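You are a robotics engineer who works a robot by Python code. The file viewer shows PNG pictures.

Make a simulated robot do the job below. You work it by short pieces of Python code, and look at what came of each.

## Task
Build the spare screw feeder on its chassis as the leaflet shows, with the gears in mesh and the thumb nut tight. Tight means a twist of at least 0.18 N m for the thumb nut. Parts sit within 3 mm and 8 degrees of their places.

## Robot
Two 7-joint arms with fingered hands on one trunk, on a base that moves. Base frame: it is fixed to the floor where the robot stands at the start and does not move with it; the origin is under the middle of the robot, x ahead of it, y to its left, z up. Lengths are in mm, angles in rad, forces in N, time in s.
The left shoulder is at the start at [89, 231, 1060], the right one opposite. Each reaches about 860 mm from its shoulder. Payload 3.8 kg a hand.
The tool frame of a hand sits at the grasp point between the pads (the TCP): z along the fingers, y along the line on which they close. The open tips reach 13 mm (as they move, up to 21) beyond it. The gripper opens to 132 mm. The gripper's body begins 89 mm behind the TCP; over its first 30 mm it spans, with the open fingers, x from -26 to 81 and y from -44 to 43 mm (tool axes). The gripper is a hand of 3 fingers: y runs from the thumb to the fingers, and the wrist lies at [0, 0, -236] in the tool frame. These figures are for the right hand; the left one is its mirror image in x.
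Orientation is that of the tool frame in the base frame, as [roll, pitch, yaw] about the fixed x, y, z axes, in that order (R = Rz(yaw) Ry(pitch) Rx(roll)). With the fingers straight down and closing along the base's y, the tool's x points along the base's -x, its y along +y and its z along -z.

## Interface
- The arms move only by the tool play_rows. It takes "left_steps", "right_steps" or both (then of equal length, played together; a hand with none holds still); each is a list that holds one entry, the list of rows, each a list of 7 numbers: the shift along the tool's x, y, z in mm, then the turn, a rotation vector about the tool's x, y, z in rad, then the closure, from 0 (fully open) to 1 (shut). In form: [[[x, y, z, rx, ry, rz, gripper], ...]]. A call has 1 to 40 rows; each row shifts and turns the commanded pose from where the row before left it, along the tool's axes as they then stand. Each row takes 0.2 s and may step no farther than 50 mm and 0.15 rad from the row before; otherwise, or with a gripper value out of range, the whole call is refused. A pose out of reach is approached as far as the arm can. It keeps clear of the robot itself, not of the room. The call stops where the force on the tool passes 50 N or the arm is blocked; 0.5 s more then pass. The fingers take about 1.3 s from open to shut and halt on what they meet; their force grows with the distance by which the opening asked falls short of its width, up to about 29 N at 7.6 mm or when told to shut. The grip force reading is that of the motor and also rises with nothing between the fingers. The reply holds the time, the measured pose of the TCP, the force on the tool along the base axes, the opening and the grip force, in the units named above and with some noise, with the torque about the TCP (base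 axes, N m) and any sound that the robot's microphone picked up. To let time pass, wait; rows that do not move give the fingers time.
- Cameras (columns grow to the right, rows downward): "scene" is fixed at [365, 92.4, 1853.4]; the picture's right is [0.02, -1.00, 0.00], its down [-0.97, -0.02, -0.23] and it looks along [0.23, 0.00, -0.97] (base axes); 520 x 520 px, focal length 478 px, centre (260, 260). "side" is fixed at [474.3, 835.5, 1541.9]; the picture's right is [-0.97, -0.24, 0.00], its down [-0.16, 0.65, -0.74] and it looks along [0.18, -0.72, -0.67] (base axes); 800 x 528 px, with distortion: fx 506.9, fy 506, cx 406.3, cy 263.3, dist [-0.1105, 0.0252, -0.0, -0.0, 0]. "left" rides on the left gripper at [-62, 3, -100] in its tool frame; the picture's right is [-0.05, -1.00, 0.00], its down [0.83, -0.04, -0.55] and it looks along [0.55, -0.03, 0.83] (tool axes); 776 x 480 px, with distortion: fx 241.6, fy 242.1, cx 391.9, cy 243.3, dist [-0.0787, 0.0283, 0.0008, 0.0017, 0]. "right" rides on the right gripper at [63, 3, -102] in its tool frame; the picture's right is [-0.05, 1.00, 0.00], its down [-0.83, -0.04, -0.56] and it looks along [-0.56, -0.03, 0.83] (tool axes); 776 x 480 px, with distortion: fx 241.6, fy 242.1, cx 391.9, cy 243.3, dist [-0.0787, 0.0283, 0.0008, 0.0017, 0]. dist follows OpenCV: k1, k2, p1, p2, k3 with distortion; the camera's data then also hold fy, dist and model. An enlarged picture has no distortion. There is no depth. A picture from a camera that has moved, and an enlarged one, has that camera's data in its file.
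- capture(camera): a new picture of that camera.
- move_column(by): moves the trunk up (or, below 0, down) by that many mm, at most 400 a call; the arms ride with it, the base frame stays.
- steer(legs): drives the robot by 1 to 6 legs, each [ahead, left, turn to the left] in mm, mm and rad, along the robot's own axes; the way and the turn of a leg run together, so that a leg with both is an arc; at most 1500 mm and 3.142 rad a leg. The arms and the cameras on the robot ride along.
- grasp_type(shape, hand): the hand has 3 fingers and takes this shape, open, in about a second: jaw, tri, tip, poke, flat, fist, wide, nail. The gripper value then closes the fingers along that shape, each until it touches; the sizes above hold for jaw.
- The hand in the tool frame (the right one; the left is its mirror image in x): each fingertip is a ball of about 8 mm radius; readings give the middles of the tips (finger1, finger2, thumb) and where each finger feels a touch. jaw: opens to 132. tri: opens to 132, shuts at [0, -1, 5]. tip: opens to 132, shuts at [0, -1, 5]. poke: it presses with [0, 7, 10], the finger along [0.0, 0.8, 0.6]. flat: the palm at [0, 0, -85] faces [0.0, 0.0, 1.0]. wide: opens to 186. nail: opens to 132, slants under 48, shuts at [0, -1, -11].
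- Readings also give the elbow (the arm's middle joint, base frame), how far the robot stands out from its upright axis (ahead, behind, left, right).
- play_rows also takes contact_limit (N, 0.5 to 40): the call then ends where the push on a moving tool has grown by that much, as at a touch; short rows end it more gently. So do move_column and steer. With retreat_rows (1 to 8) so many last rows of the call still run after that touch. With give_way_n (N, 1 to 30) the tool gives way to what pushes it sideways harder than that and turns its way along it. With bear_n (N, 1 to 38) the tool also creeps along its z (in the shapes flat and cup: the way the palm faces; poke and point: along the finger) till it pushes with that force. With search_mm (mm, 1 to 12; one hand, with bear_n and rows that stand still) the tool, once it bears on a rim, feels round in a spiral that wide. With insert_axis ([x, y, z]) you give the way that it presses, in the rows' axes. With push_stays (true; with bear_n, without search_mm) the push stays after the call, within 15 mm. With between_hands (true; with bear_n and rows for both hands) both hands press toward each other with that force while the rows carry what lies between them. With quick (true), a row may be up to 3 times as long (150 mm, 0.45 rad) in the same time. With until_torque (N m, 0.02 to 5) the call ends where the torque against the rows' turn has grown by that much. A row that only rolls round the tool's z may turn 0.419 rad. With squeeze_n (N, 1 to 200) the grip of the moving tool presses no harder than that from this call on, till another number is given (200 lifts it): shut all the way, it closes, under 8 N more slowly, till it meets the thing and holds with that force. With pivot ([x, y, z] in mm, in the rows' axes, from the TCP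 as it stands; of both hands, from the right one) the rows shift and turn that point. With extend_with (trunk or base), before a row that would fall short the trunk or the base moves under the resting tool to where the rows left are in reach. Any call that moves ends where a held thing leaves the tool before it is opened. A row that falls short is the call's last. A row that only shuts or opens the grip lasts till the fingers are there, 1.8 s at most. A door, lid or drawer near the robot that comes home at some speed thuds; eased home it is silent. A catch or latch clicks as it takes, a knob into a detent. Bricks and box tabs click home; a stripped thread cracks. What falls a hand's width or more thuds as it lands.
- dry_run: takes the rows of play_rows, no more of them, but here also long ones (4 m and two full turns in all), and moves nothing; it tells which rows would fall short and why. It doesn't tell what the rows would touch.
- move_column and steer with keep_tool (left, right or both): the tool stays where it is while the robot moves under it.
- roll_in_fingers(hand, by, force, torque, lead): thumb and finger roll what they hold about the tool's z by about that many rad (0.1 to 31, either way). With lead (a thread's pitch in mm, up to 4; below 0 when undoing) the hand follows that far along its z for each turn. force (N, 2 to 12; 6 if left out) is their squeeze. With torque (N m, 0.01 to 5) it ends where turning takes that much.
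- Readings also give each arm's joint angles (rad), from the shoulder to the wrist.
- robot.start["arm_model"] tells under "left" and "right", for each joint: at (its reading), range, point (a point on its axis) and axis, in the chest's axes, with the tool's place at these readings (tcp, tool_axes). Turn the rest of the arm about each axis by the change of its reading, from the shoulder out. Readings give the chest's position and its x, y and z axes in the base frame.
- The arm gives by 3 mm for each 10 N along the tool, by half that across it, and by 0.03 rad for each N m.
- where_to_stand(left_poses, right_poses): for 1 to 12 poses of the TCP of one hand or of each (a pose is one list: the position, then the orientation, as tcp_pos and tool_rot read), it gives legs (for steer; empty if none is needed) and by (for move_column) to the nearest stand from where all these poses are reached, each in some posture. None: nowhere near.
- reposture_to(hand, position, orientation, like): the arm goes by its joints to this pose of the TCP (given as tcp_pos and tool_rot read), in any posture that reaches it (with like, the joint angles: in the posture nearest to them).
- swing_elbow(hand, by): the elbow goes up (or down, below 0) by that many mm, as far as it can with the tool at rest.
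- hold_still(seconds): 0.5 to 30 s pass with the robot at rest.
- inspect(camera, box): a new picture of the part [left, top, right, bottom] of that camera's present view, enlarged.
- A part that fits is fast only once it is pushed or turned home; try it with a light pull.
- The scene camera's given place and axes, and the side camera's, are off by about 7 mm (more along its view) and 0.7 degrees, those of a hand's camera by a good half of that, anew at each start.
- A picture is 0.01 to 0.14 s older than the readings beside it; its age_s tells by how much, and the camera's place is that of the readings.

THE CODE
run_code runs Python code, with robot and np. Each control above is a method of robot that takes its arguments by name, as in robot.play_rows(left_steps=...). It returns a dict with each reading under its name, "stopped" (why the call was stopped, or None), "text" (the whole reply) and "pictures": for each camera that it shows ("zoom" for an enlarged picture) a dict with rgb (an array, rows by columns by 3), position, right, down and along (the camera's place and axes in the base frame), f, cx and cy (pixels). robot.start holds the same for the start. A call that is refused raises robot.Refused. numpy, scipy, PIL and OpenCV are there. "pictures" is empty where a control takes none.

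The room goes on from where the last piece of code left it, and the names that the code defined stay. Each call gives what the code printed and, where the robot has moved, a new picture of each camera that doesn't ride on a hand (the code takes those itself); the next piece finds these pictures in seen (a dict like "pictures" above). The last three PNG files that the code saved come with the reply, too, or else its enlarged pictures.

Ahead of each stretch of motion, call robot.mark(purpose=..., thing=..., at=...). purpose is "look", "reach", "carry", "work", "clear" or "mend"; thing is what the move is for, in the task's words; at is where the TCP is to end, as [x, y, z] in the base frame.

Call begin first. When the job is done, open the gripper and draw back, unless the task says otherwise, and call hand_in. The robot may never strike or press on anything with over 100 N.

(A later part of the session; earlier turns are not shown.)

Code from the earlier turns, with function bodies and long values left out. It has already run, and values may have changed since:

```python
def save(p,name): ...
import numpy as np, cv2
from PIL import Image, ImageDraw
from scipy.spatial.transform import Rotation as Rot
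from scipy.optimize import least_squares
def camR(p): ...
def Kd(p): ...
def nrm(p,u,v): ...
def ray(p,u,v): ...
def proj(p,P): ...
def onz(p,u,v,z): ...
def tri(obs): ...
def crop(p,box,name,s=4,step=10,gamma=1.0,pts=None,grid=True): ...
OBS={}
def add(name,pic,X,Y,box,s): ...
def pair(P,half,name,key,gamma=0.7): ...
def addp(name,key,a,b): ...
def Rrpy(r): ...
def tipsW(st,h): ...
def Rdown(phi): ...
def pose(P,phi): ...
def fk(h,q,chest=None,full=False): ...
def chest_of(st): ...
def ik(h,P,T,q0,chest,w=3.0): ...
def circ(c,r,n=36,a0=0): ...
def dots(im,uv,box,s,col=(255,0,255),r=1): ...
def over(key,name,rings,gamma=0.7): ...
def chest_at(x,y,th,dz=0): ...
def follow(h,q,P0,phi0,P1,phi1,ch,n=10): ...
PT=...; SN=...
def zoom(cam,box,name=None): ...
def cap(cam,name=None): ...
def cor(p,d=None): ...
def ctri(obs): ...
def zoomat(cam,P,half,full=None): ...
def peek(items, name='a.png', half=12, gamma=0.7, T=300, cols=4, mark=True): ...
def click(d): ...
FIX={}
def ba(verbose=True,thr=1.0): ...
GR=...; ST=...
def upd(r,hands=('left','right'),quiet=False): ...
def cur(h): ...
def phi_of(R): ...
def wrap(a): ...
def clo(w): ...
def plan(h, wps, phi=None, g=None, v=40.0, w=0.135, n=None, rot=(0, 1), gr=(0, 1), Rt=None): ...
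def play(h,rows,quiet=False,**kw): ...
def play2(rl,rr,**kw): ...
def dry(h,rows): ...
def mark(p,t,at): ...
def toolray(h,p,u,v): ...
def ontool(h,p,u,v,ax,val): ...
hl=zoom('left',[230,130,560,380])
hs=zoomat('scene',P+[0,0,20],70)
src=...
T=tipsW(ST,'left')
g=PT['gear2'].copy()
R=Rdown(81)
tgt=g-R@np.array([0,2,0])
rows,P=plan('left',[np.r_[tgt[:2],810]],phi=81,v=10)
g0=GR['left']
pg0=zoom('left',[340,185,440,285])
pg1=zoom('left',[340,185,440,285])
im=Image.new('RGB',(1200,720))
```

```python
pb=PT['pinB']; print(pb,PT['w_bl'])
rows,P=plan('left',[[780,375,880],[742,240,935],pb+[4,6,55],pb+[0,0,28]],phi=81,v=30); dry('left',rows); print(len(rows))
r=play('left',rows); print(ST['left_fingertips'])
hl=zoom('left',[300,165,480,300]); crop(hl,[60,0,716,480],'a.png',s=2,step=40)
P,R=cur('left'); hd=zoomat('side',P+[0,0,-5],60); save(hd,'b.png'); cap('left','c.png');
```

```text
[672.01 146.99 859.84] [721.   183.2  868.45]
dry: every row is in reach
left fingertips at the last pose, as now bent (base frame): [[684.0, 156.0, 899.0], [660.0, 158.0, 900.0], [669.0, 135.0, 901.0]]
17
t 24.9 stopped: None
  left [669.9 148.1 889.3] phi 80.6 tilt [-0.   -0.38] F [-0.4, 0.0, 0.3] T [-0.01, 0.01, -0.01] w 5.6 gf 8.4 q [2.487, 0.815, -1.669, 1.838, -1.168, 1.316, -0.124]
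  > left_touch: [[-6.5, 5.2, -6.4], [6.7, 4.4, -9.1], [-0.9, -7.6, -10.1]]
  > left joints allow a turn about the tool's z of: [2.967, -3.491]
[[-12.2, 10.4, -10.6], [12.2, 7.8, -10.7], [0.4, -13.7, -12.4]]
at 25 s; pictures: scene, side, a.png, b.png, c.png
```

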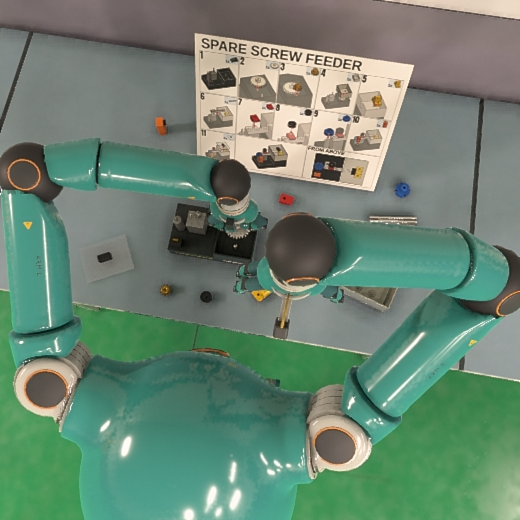

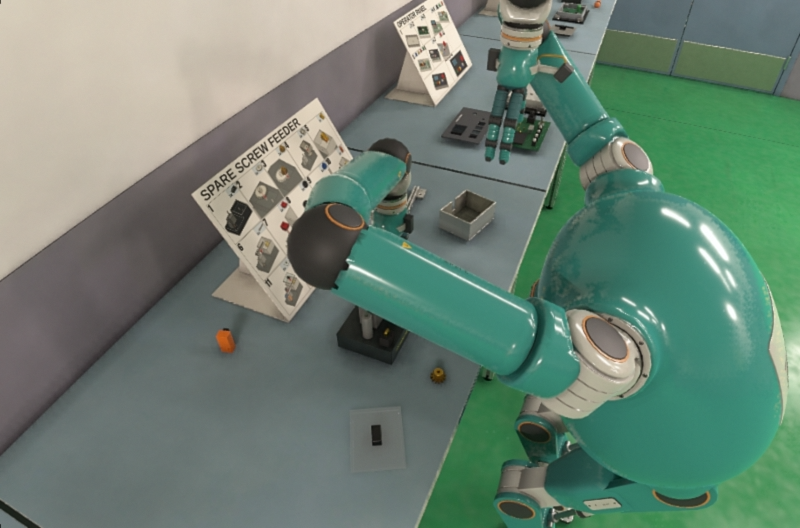

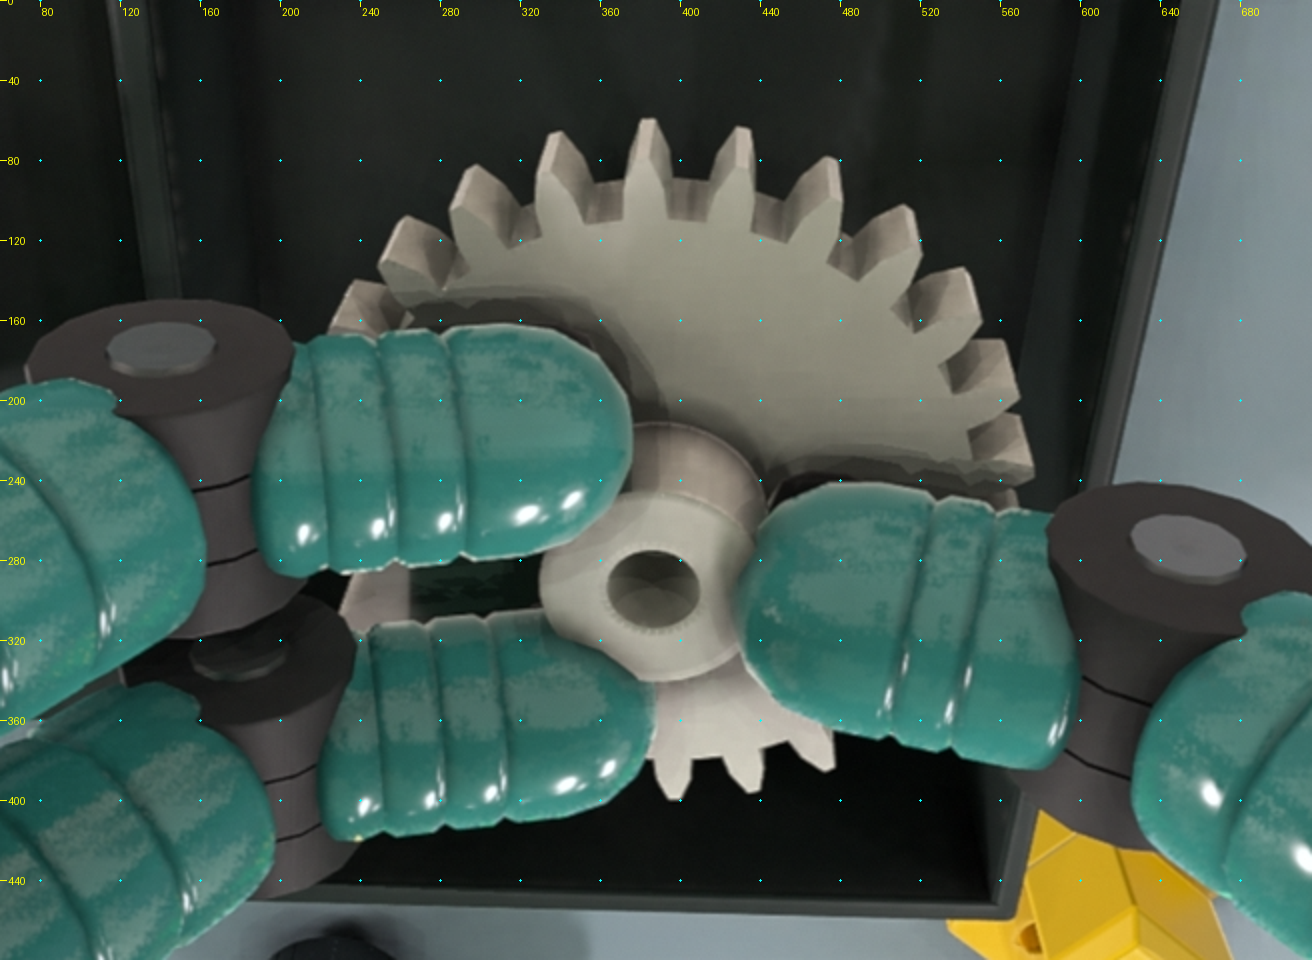

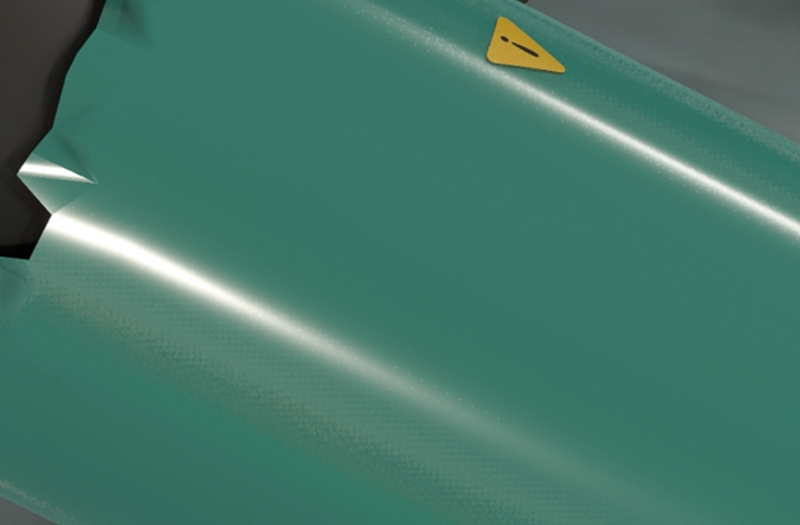

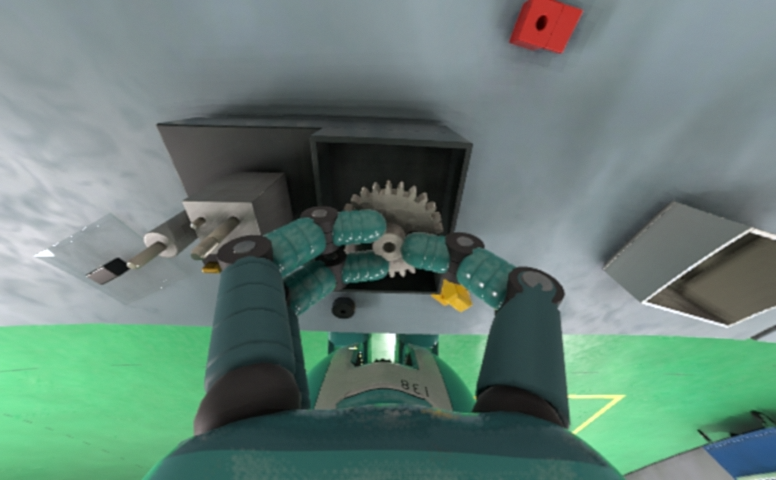

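```python
def fitpose(model,obs,P0,R0,prior=None):
    # model: Nx3 part points; obs: list of (pic,u,v); returns pose of the part in the base frame
    model=np.array(model,float); rays=[ray(cor(p),u,v) for p,u,v in obs]
    O=np.array([r[0] for r in rays]); D=np.array([r[1] for r in rays])
    def f(x):
        X=P0+x[:3]+model@(Rot.from_rotvec(x[3:]).as_matrix()@R0).T-O
        e=(X-D*np.sum(X*D,1)[:,None]).ravel()/0.2
        return e if prior is None else np.r_[e,x/np.array(prior)]
    s=least_squares(f,np.zeros(6),loss='soft_l1',f_scale=2)
    e=np.linalg.norm(s.fun[:3*len(model)].reshape(-1,3),axis=1)*0.2
    C=np.linalg.pinv(s.jac.T@s.jac)
    print(' fit errs',e,'sd',np.sqrt(np.diag(C))*[1,1,1,57,57,57])
    return P0+s.x[:3],Rot.from_rotvec(s.x[3:]).as_matrix()@R0
def Rz(d): return Rot.from_euler('z',d,degrees=True).as_matrix()
def gt(k,z,r=27.7,n=26): a=-k*2*np.pi/n; return [r*np.cos(a),r*np.sin(a),z]
pts=[(gt(-3,0),407,216),(gt(-2,0),475,166),(gt(-1,0),558,131),(gt(0,0),648,119),(gt(1,0),742,127),(gt(2,0),830,157),(gt(3,0),905,205),(gt(4,0),965,268),(gt(5,0),1003,340),
(gt(-3,8),381,264),(gt(-2,8),453,206),(gt(3,8),920,251),(gt(4,8),981,319),(gt(5,8),1018,393),(gt(13,8),675,798),(gt(12,8),753,791),(gt(11,8),828,769),([0,0,18],653,590)]
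peek([('left',k) for k in ['w_bl','w_br','w_fr','stud','post','dowel','nut','red']],name='b.png',half=10,T=300,cols=4)
Pg,Rg=fitpose([p[0] for p in pts],[(hl,60+p[1]/2,p[2]/2) for p in pts],P+[0,0,-6],Rz(-9))
print(Pg,'axis tilt',np.degrees(Rg[:2,2]),'tool',R.T@(Pg-P),'tooth dir',np.degrees(np.arctan2(Rg[1,0],Rg[0,0])))
hs=zoomat('scene',P+[-10,0,-5],50); crop(hs,[0,0,520,520],'a.png',s=2,step=40,gamma=0.7,pts=proj(cor(hs),np.array([gt(k,8) for k in range(26)])@Rg.T+Pg))
```

```text
fit errs [0.39 0.25 0.18 0.07 0.09 0.15 0.27 0.22 0.26 0.21 0.14 0.2  0.24 0.08 0.06 0.07 0.12 0.11] sd [0.17 0.08 0.29 0.55 0.36 0.19]
[670.98 148.75 883.6 ] axis tilt [1.38 2.85] tool [-0.95  0.86  5.69] tooth dir -4.396802471303977
at 25 s; pictures: b.png, a.png
```

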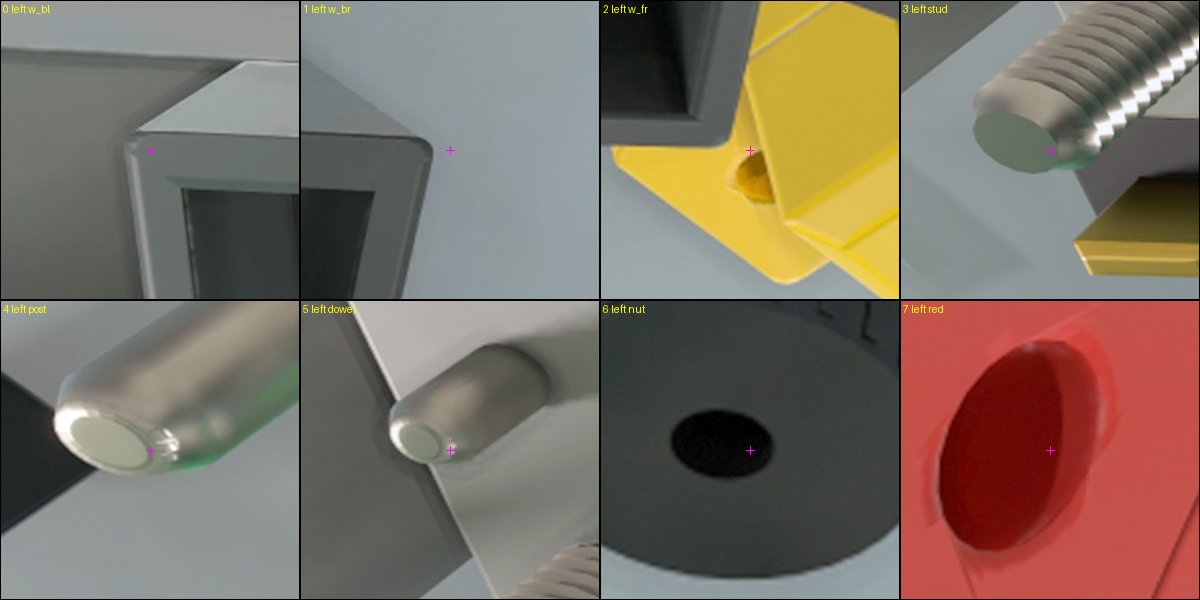

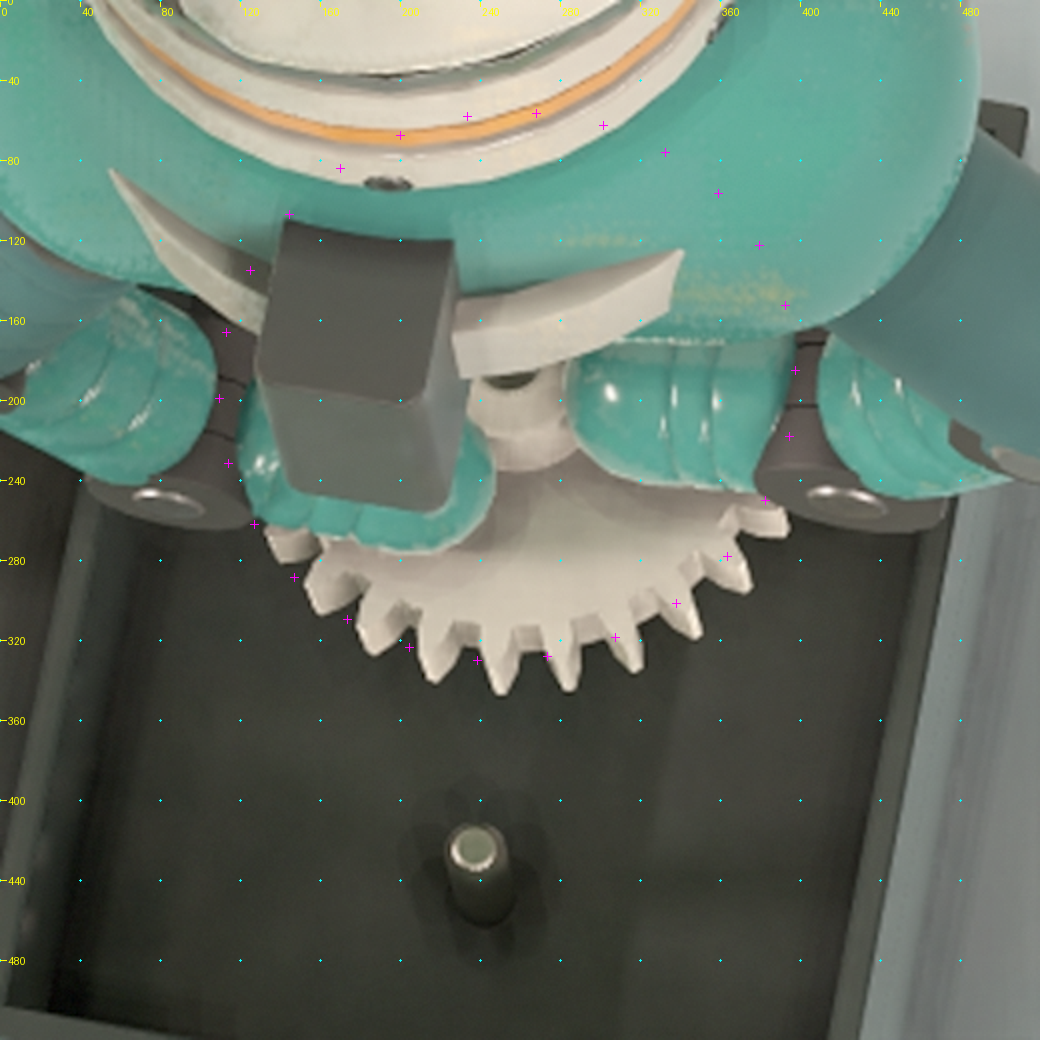

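```python
click({0:(128,132),1:(434,138),2:(730,147),3:(1016,142),4:(108,442),5:(421,442),6:(722,444),7:(1024,445)})
src=open('lib3.py').read().replace("ps=np.array([.25,.25,.25,1,1,1.])","ps=np.array([.8,.8,.8,2.5,2.5,2.5])"); open('lib3.py','w').write(src); exec(src)
OBS['pinS'].append((hs,474/2,849/2))
ba(); print({k:(v*[1,1,1,1e3,1e3,1e3]) for k,v in SN.items()})
mod=[p[0] for p in pts]; ob=[(hl,60+p[1]/2,p[2]/2) for p in pts]
Pg,Rg=fitpose(mod,ob,P+[0,0,-6],Rz(-9))
print(Pg,'axis tilt',np.degrees(Rg[:2,2]),'tooth dir',np.degrees(np.arctan2(Rg[1,0],Rg[0,0])),'pin',PT['pinB'])
crop(hs,[100,160,420,460],'a.png',s=3,step=40,gamma=0.7,pts=proj(cor(hs),np.array([gt(k,8) for k in range(26)])@Rg.T+Pg))
```

```text
scene [ 0.89  0.13 -1.11  0.25 -5.09  4.45]
side [ 3.37 -1.98  2.37  0.89 -0.62  3.63]
left [ -0.64   0.15 -12.16  -0.01   3.73   3.52]
right [ 0.34 -0.98  4.95  1.41  1.   -1.16]
rms 0.17 big: []
stop noise max [0.47 0.22 0.27 1.53 1.59 1.1 ]
{('left', 0): array([ 0.07, -0.22, -0.25,  1.46,  0.63, -0.26]), ('right', 0): array([ 0.33, -0.13,  0.07,  0.37, -0.41,  0.25]), ('left', 1): array([-0.38,  0.06,  0.27, -1.53, -1.55,  1.1 ]), ('right', 1): array([-0.3 ,  0.06,  0.1 , -0.02,  0.66, -0.54]), ('left', 3): array([-0.4 ,  0.22, -0.23, -0.04, -0.05,  0.01]), ('left', 10): array([ 0.19, -0.19, -0.02,  0.18,  0.29,  0.  ]), ('left', 15): array([ 0.47,  0.15, -0.08, -0.08,  1.59,  0.01])}
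 fit errs [0.39 0.25 0.18 0.07 0.09 0.15 0.27 0.22 0.26 0.21 0.14 0.2  0.24 0.08 0.06 0.07 0.12 0.11] sd [0.17 0.08 0.29 0.55 0.36 0.19]
[670.43 148.22 883.33] axis tilt [1.33 2.96] tooth dir -4.231302491222429 pin [672.25 147.5  859.75]
at 25 s; pictures: a.png
```

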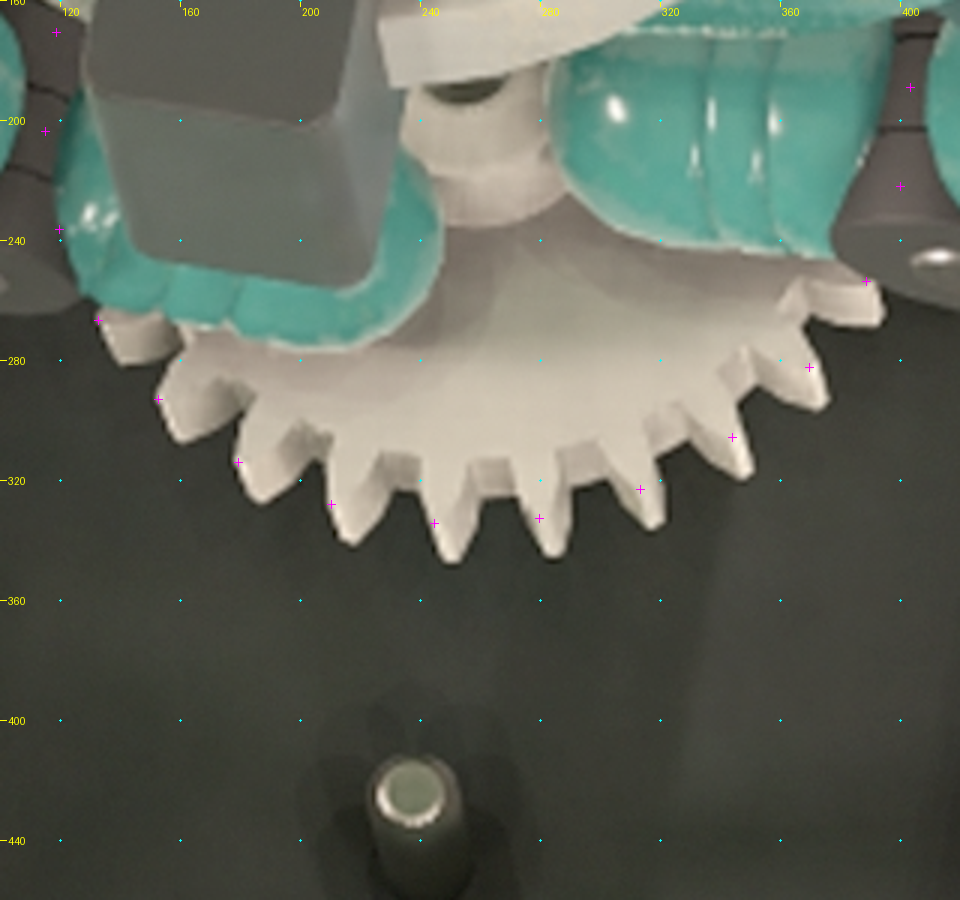

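```python
lib5=r'''
def level(Rp):
    z=Rp[:,2]; ax=np.cross(z,[0,0,1.]); s=np.linalg.norm(ax)
    return Rot.from_rotvec(ax/max(s,1e-9)*np.arcsin(s)).as_matrix()@Rp
def tcp_for(h,Pp,Rp,Pd,Rd):
    P,R=cur(h); D=Rd@Rp.T; Pn=np.array(Pd)+D@(P-Pp); Rn=D@R
    ph=phi_of(Rn); return Pn,ph,Rot.from_matrix(Rdown(ph).T@Rn).as_rotvec()
def inhand(h,Pp,Rp):
    P,R=cur(h); return R.T@(Pp-P),R.T@Rp
def partnow(h,rel):
    P,R=cur(h); return P+R@rel[0],R@rel[1]
def yaw(R): return np.degrees(np.arctan2(R[1,0],R[0,0]))
def show(n,Pp,Rp): print(n,Pp,'tilt',np.degrees(Rp[:2,2]),'yaw %.1f'%yaw(Rp))
def down_rows(h,d,step=2.0,shift=(0,0)):
    P,R=cur(h); n=max(1,int(np.ceil(abs(d)/step))); rows=[]
    for i in range(n):
        v=np.array([0,0,-d/n])
        if i==0: v[:2]=shift
        rows.append([float(x) for x in R.T@v]+[0,0,0,GR[h]])
    return rows
'''
open('lib5.py','w').write(lib5); exec(lib5)
rel=inhand('left',Pg,Rg); Rd=level(Rg)
Pn,ph,tl=tcp_for('left',Pg,Rg,PT['pinB']+[0,0,3],Rd); print(Pn,ph,tl)
rows,_=plan('left',[Pn],phi=ph,Rt=tl,v=7)
r=play('left',rows); show('gear',*partnow('left',rel))
hl=zoom('left',[300,165,480,300]); crop(hl,[60,0,716,480],'a.png',s=2,step=40,pts=proj(cor(hl),np.array(mod)@partnow('left',rel)[1].T+partnow('left',rel)[0]))
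peek([('left',k) for k in ['w_bl','w_br','dowel','stud']],name='b.png',half=10,T=300,cols=4)
```

```text
[671.58 147.07 868.69] 80.64363512981188 [-0.05 -0.02  0.  ]
t 26.2 stopped: None
  left [672.4 145.9 867. ] phi 80.7 tilt [1.1  2.46] F [-0.3, -1.0, 1.0] T [-0.01, 0.01, -0.01] w 5.6 gf 7.9 q [2.491, 0.754, -1.724, 1.817, -1.194, 1.302, -0.105]
  > left_touch: [[-6.9, 6.3, -6.1], [7.3, 3.7, -8.5], [-1.0, -8.3, -9.9]]
  > left joints allow a turn about the tool's z of: [2.967, -3.491]
gear [673.05 146.32 861.05] tilt [0.22 0.11] yaw -4.2
at 26 s; pictures: scene, side, a.png, b.png
```

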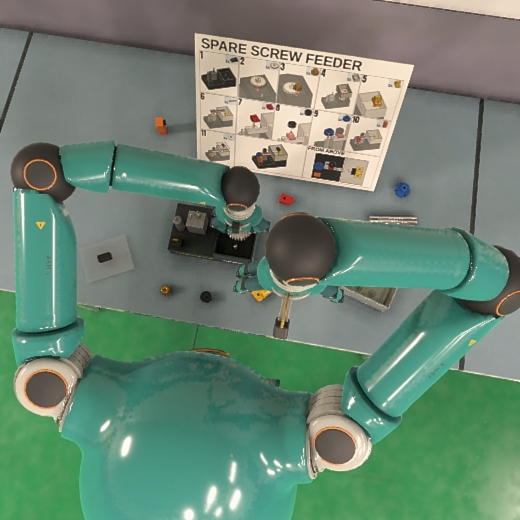

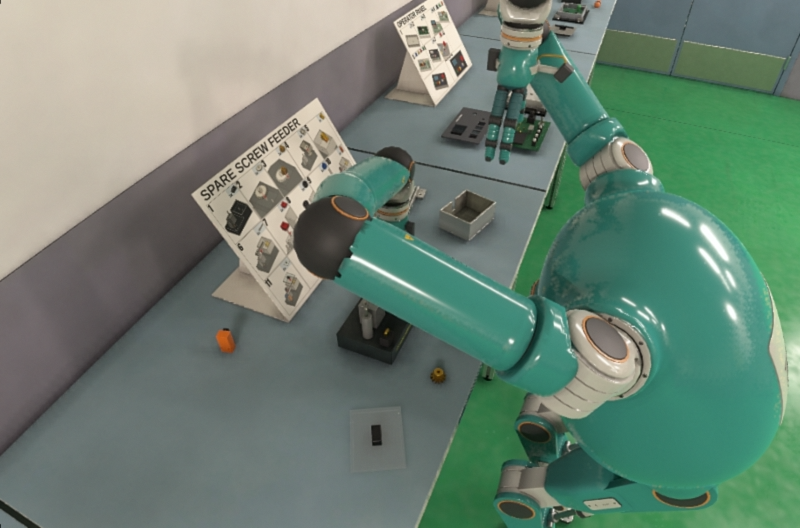

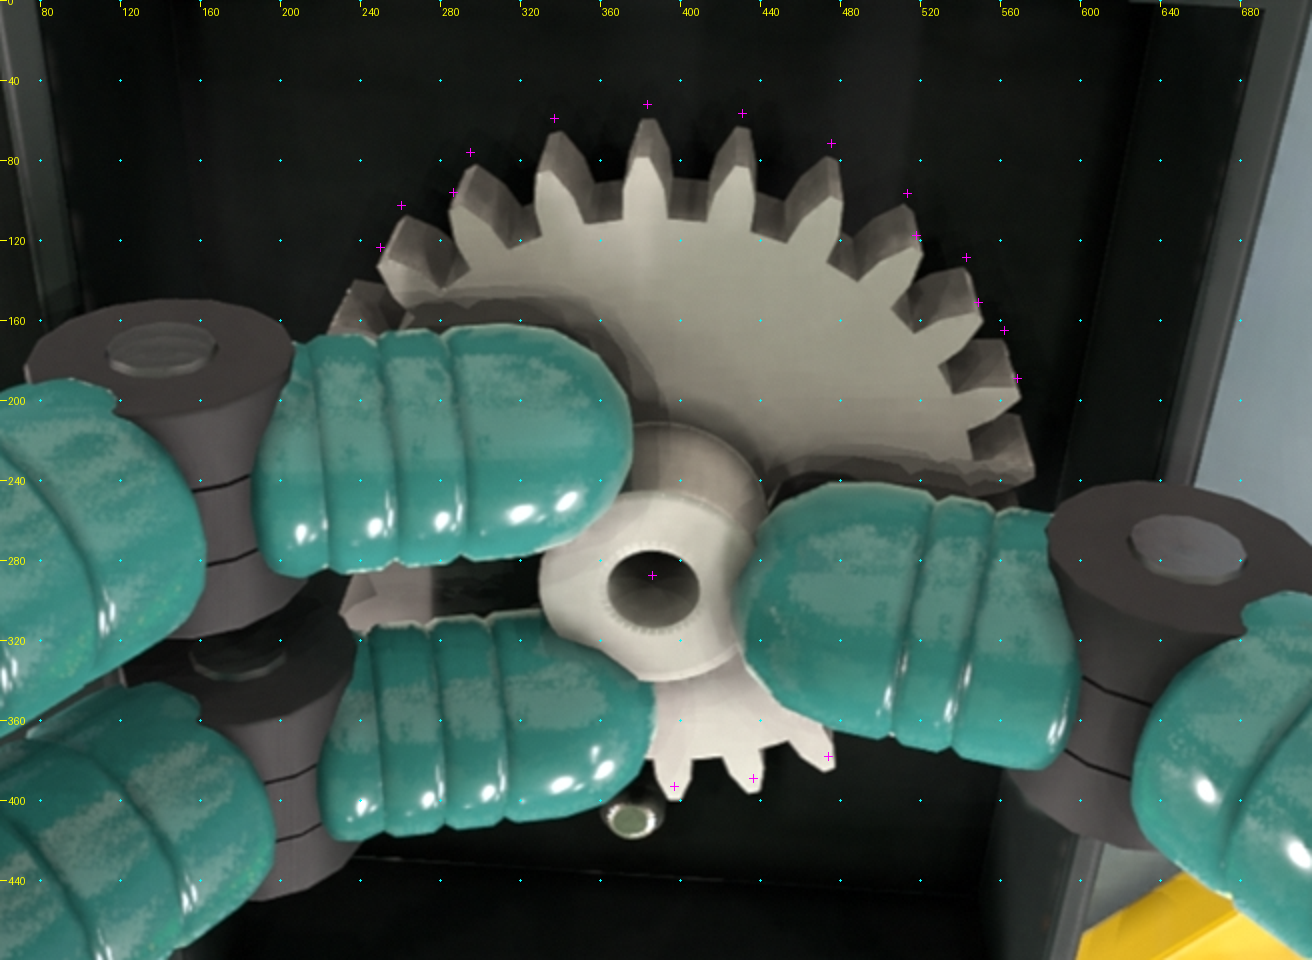

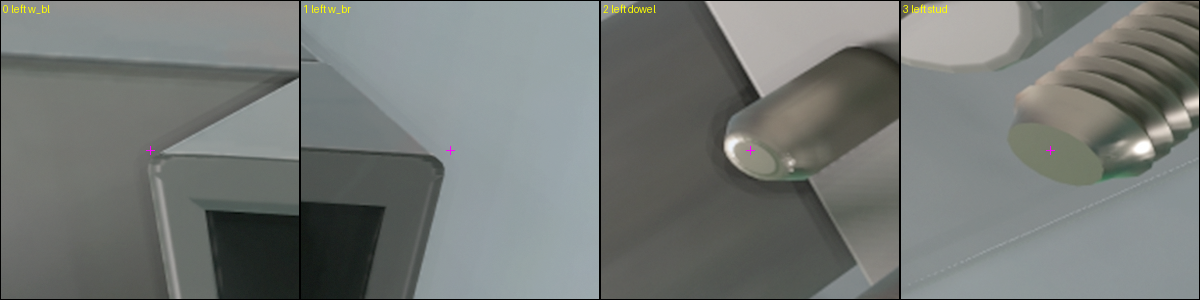

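```python
click({0:(149,153),1:(446,158),2:(754,157),3:(1056,154)}); OBS['pinS'].append((hl,60+631/2,821/2))
ba(False)
ob=[(hl,60+p[1]/2,p[2]/2) for p in pts]
Pg,Rg=fitpose(mod,ob,*partnow('left',rel)); show('gear',Pg,Rg); d=PT['pinB']-Pg; print(d)
rel=inhand('left',Pg,Rg)
rows=down_rows('left',0.01,shift=d[:2])+down_rows('left',0.01)+down_rows('left',9.0,1.5)
r=play('left',rows,contact_limit=3); show('gear',*partnow('left',rel))
hl=zoom('left',[300,165,480,300]); crop(hl,[60,0,716,480],'a.png',s=1.5,step=40,pts=[[o[1],o[2]] for o in ob]);
```

```text
fit errs [0.39 0.25 0.18 0.07 0.09 0.15 0.27 0.23 0.26 0.21 0.14 0.2  0.24 0.08 0.06 0.07 0.12 0.11] sd [0.17 0.08 0.29 0.55 0.36 0.19]
gear [672.47 146.23 861.47] tilt [ 0.28 -0.04] yaw -4.2
[-0.33  1.35 -1.72]
t 28.5 stopped: stopped in row 8 (left hand): the force on the tool changed by as much as was asked; the commanded pose now lies on the row's line, as far along as the tool got
  left [671.6 148.1 861.1] phi 80.7 tilt [1.16 2.46] F [0.4, 0.3, 0.7] T [-0.02, 0.01, 0.03] w 5.7 gf 7.8 q [2.48, 0.756, -1.728, 1.826, -1.206, 1.292, -0.099]
  > left_touch: [[-7.2, 5.3, -5.1], [7.3, 4.1, -8.1], [-0.8, -7.9, -10.7]]
  > left joints allow a turn about the tool's z of: [2.967, -3.491]
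  > stopped in row 8 (left hand): the force on the tool changed by as much as was asked; the commanded pose now lies on the row's line, as far along as the tool got
gear [671.67 148.43 855.57] tilt [ 0.22 -0.03] yaw -4.2
at 28 s; pictures: scene, side, a.png
```

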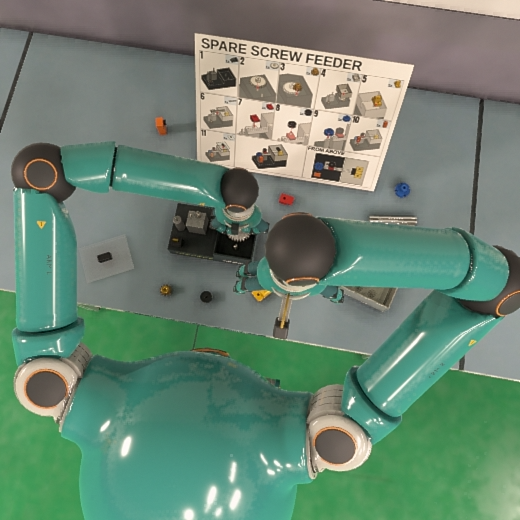

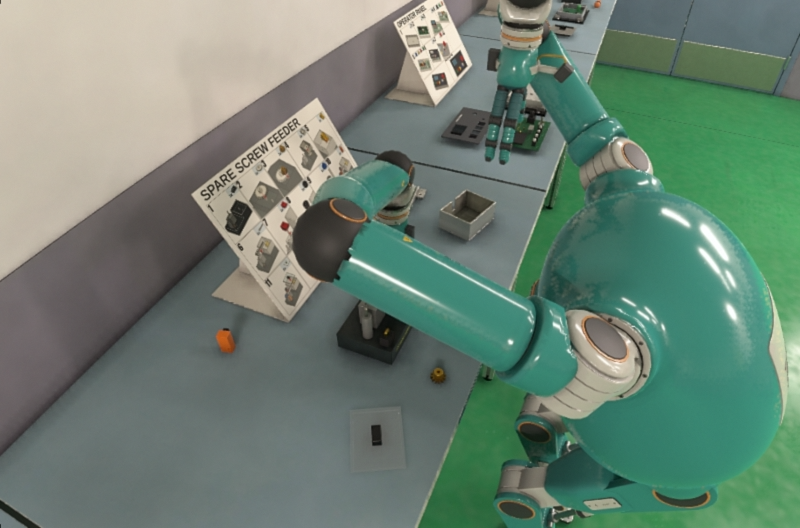

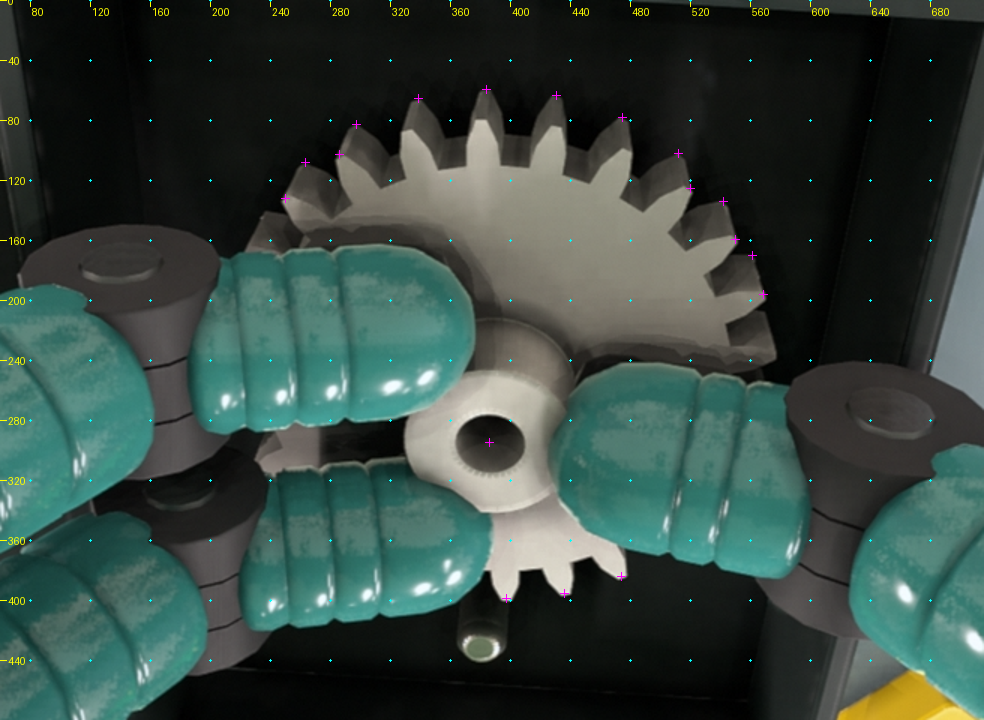

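```python
Pg,Rg=partnow('left',rel); d=PT['pinB']-Pg
rows=down_rows('left',5.0,1.25,shift=d[:2]*0.8)
r=play('left',rows,contact_limit=4); show('gear',*partnow('left',rel))
hl=zoom('left',[240,140,540,330]); save(hl,'a.png')
```

```text
t 29.4 stopped: stopped in row 2 (left hand): the force on the tool changed by as much as was asked; the commanded pose now lies on the row's line, as far along as the tool got
  left [671.7 148.  861.1] phi 80.7 tilt [1.16 2.46] F [0.0, 0.9, -0.3] T [0.01, 0.0, 0.01] w 5.7 gf 7.8 q [2.478, 0.756, -1.728, 1.826, -1.206, 1.292, -0.098]
  > left_touch: [[-7.8, 6.0, -4.8], [7.0, 2.9, -7.0], [-1.1, -7.6, -10.6]]
  > left joints allow a turn about the tool's z of: [2.967, -3.491]
  > stopped in row 2 (left hand): the force on the tool changed by as much as was asked; the commanded pose now lies on the row's line, as far along as the tool got
gear [671.77 148.33 855.57] tilt [ 0.22 -0.03] yaw -4.2
at 29 s; pictures: scene, side, a.png
```

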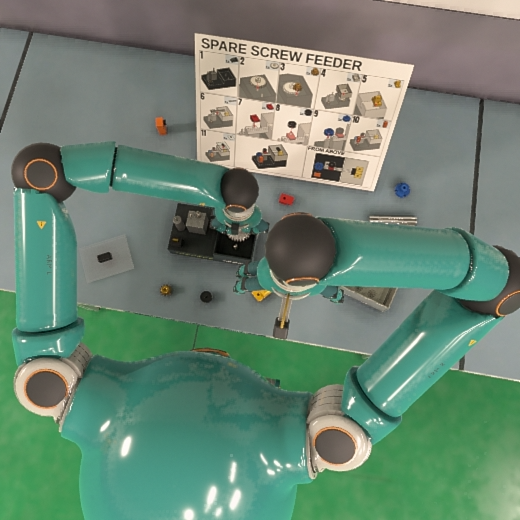

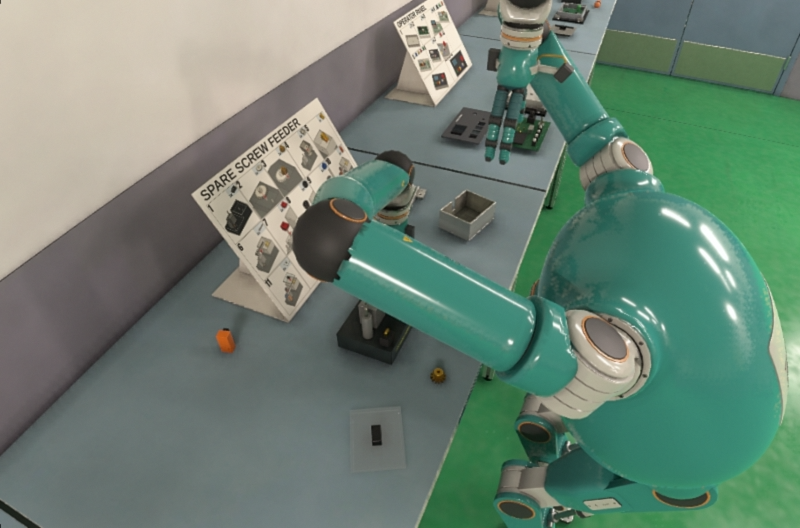

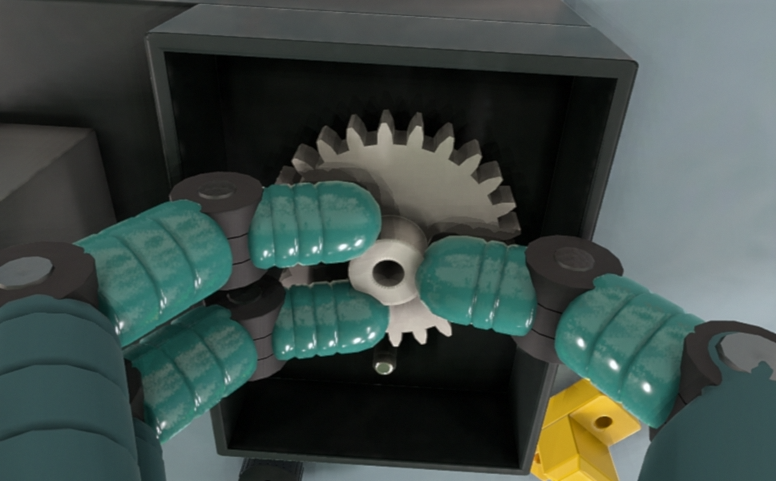

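```python
hl=zoom('left',[300,165,480,300]); Pg,Rg=partnow('left',rel)
crop(hl,[60,0,716,480],'a.png',s=2,step=40)
peek([('left',k) for k in ['w_bl','w_br','dowel','stud']],name='b.png',half=10,T=300,cols=4)
P,R=cur('left'); hs=zoomat('scene',P+[-10,0,5],60); crop(hs,[0,100,520,460],'c.png',s=2.4,step=40,gamma=0.7)
```

```text
at 29 s; pictures: a.png, b.png, c.png
```

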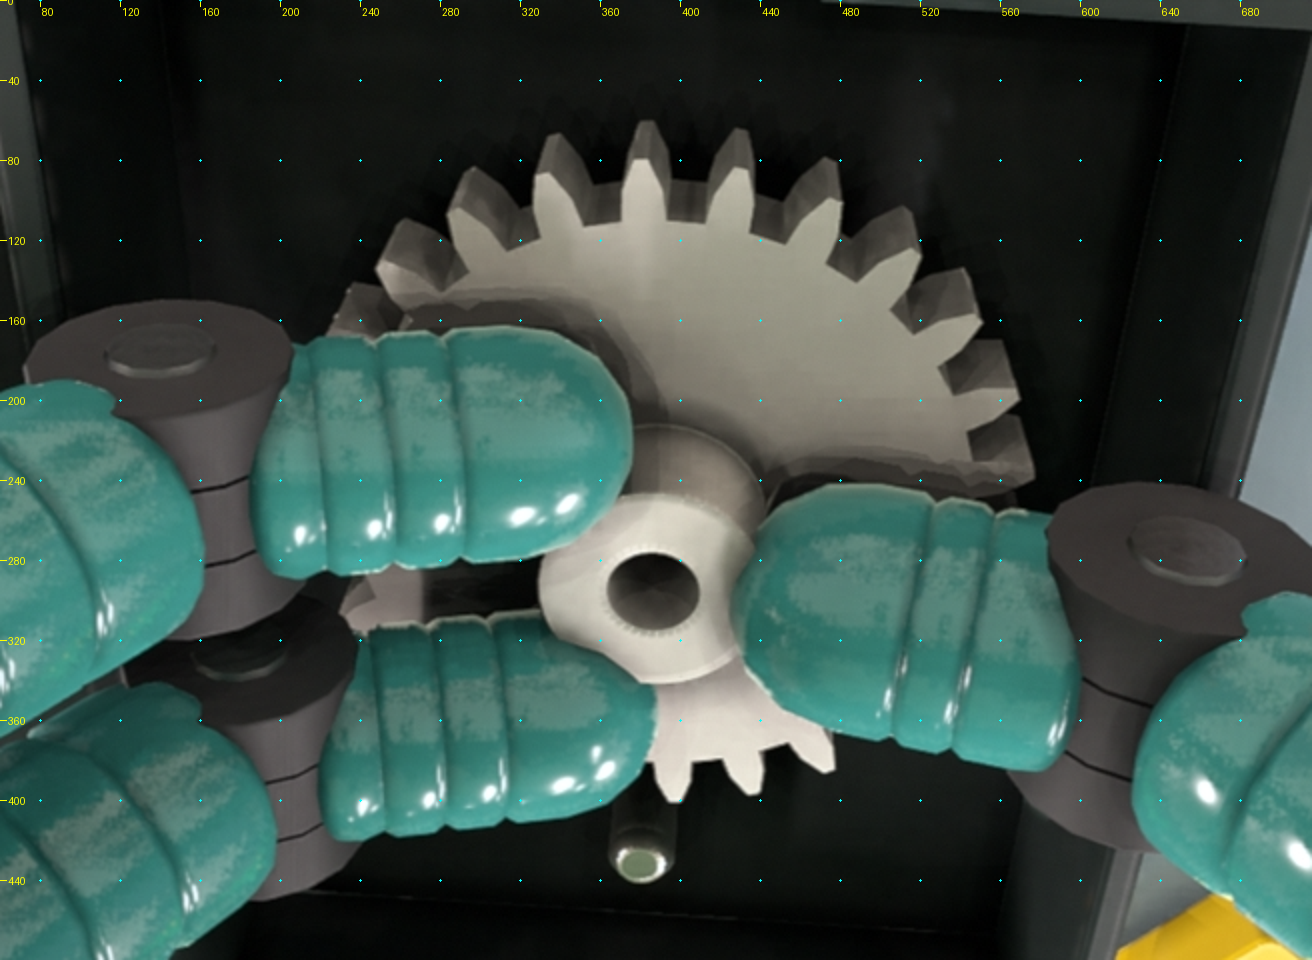

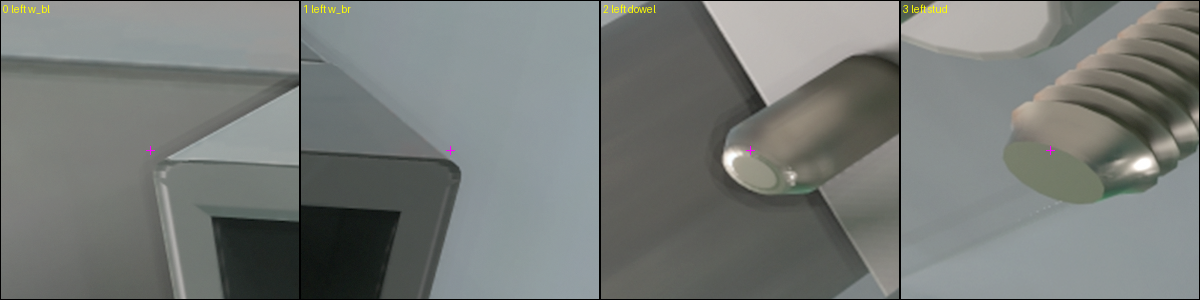

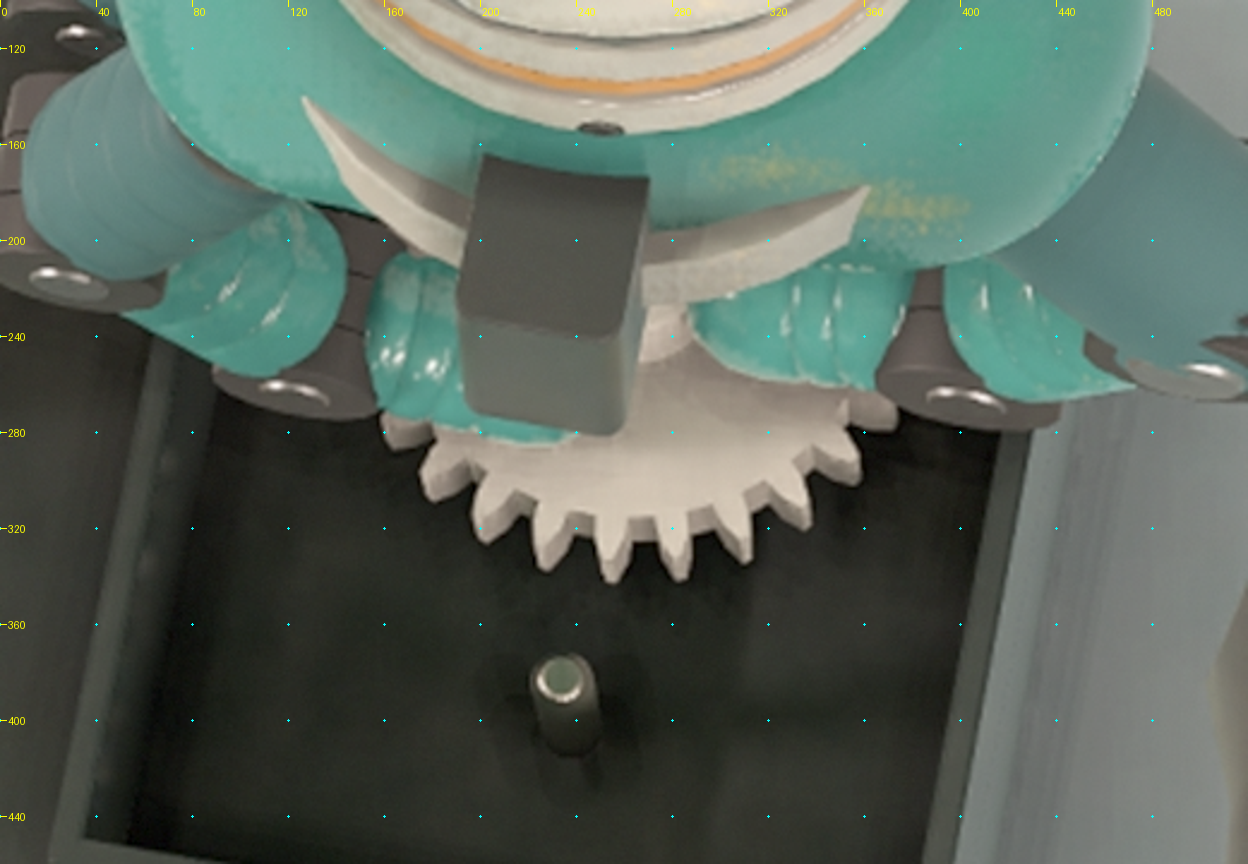

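```python
click({0:(152,159),1:(463,162),2:(753,173),3:(1053,172)}); OBS['pinS'].append((hl,60+640/2,865/2))
ba(False)
pts2=[(gt(-3,0),404,219),(gt(-2,0),473,167),(gt(-1,0),556,134),(gt(0,0),647,121),(gt(1,0),740,129),(gt(2,0),829,158),(gt(3,0),904,207),(gt(4,0),963,268),(gt(5,0),1002,341),
(gt(-3,8),378,268),(gt(-2,8),449,209),(gt(-1,8),541,172),(gt(0,8),644,159),(gt(1,8),745,168),(gt(2,8),840,200),(gt(3,8),920,252),(gt(4,8),981,320),(gt(5,8),1018,394),(gt(13,8),676,801),(gt(12,8),753,793),(gt(11,8),828,771),([0,0,18],653,593)]
Pg,Rg=fitpose([p[0] for p in pts2],[(hl,60+p[1]/2,p[2]/2) for p in pts2],Pg,Rg); show('gear',Pg,Rg); print(PT['pinB'])
```

```text
fit errs [0.4  0.32 0.18 0.08 0.15 0.16 0.25 0.32 0.24 0.27 0.3  0.16 0.13 0.14 0.18 0.15 0.21 0.09 0.18 0.04 0.13 0.14] sd [0.17 0.08 0.29 0.47 0.33 0.16]
gear [672.1  147.45 855.86] tilt [-0.01 -0.54] yaw -4.3
[671.93 147.53 859.82]
at 29 s; pictures: none, as the robot has not moved
```

```python
P,R=cur('left')
mark('clear','white gear',P+[0,0,30])
g=clo(17)
r=play('left',[[0,0,0,0,0,0,g],[0,0,-3,0,0,0,g],[0,0,-8,0,0,0,g],[0,0,-10,0,0,0,g]]); print(ST['left_fingertips'])
hl=zoom('left',[300,135,480,270]); crop(hl,[60,0,716,480],'a.png',s=2,step=40)
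```

```text
t 31.4 stopped: None
  left [673.  145.5 882. ] phi 80.7 tilt [1.1  2.46] F [-0.6, 0.4, -0.2] T [-0.02, 0.01, 0.0] w 16.5 gf 0.0 q [2.505, 0.763, -1.7, 1.803, -1.171, 1.335, -0.117]
  > left joints allow a turn about the tool's z of: [2.967, -3.491]
[[-11.3, 16.4, -10.0], [12.2, 16.3, -10.2], [0.0, -16.8, -11.9]]
at 31 s; pictures: scene, side, a.png
```

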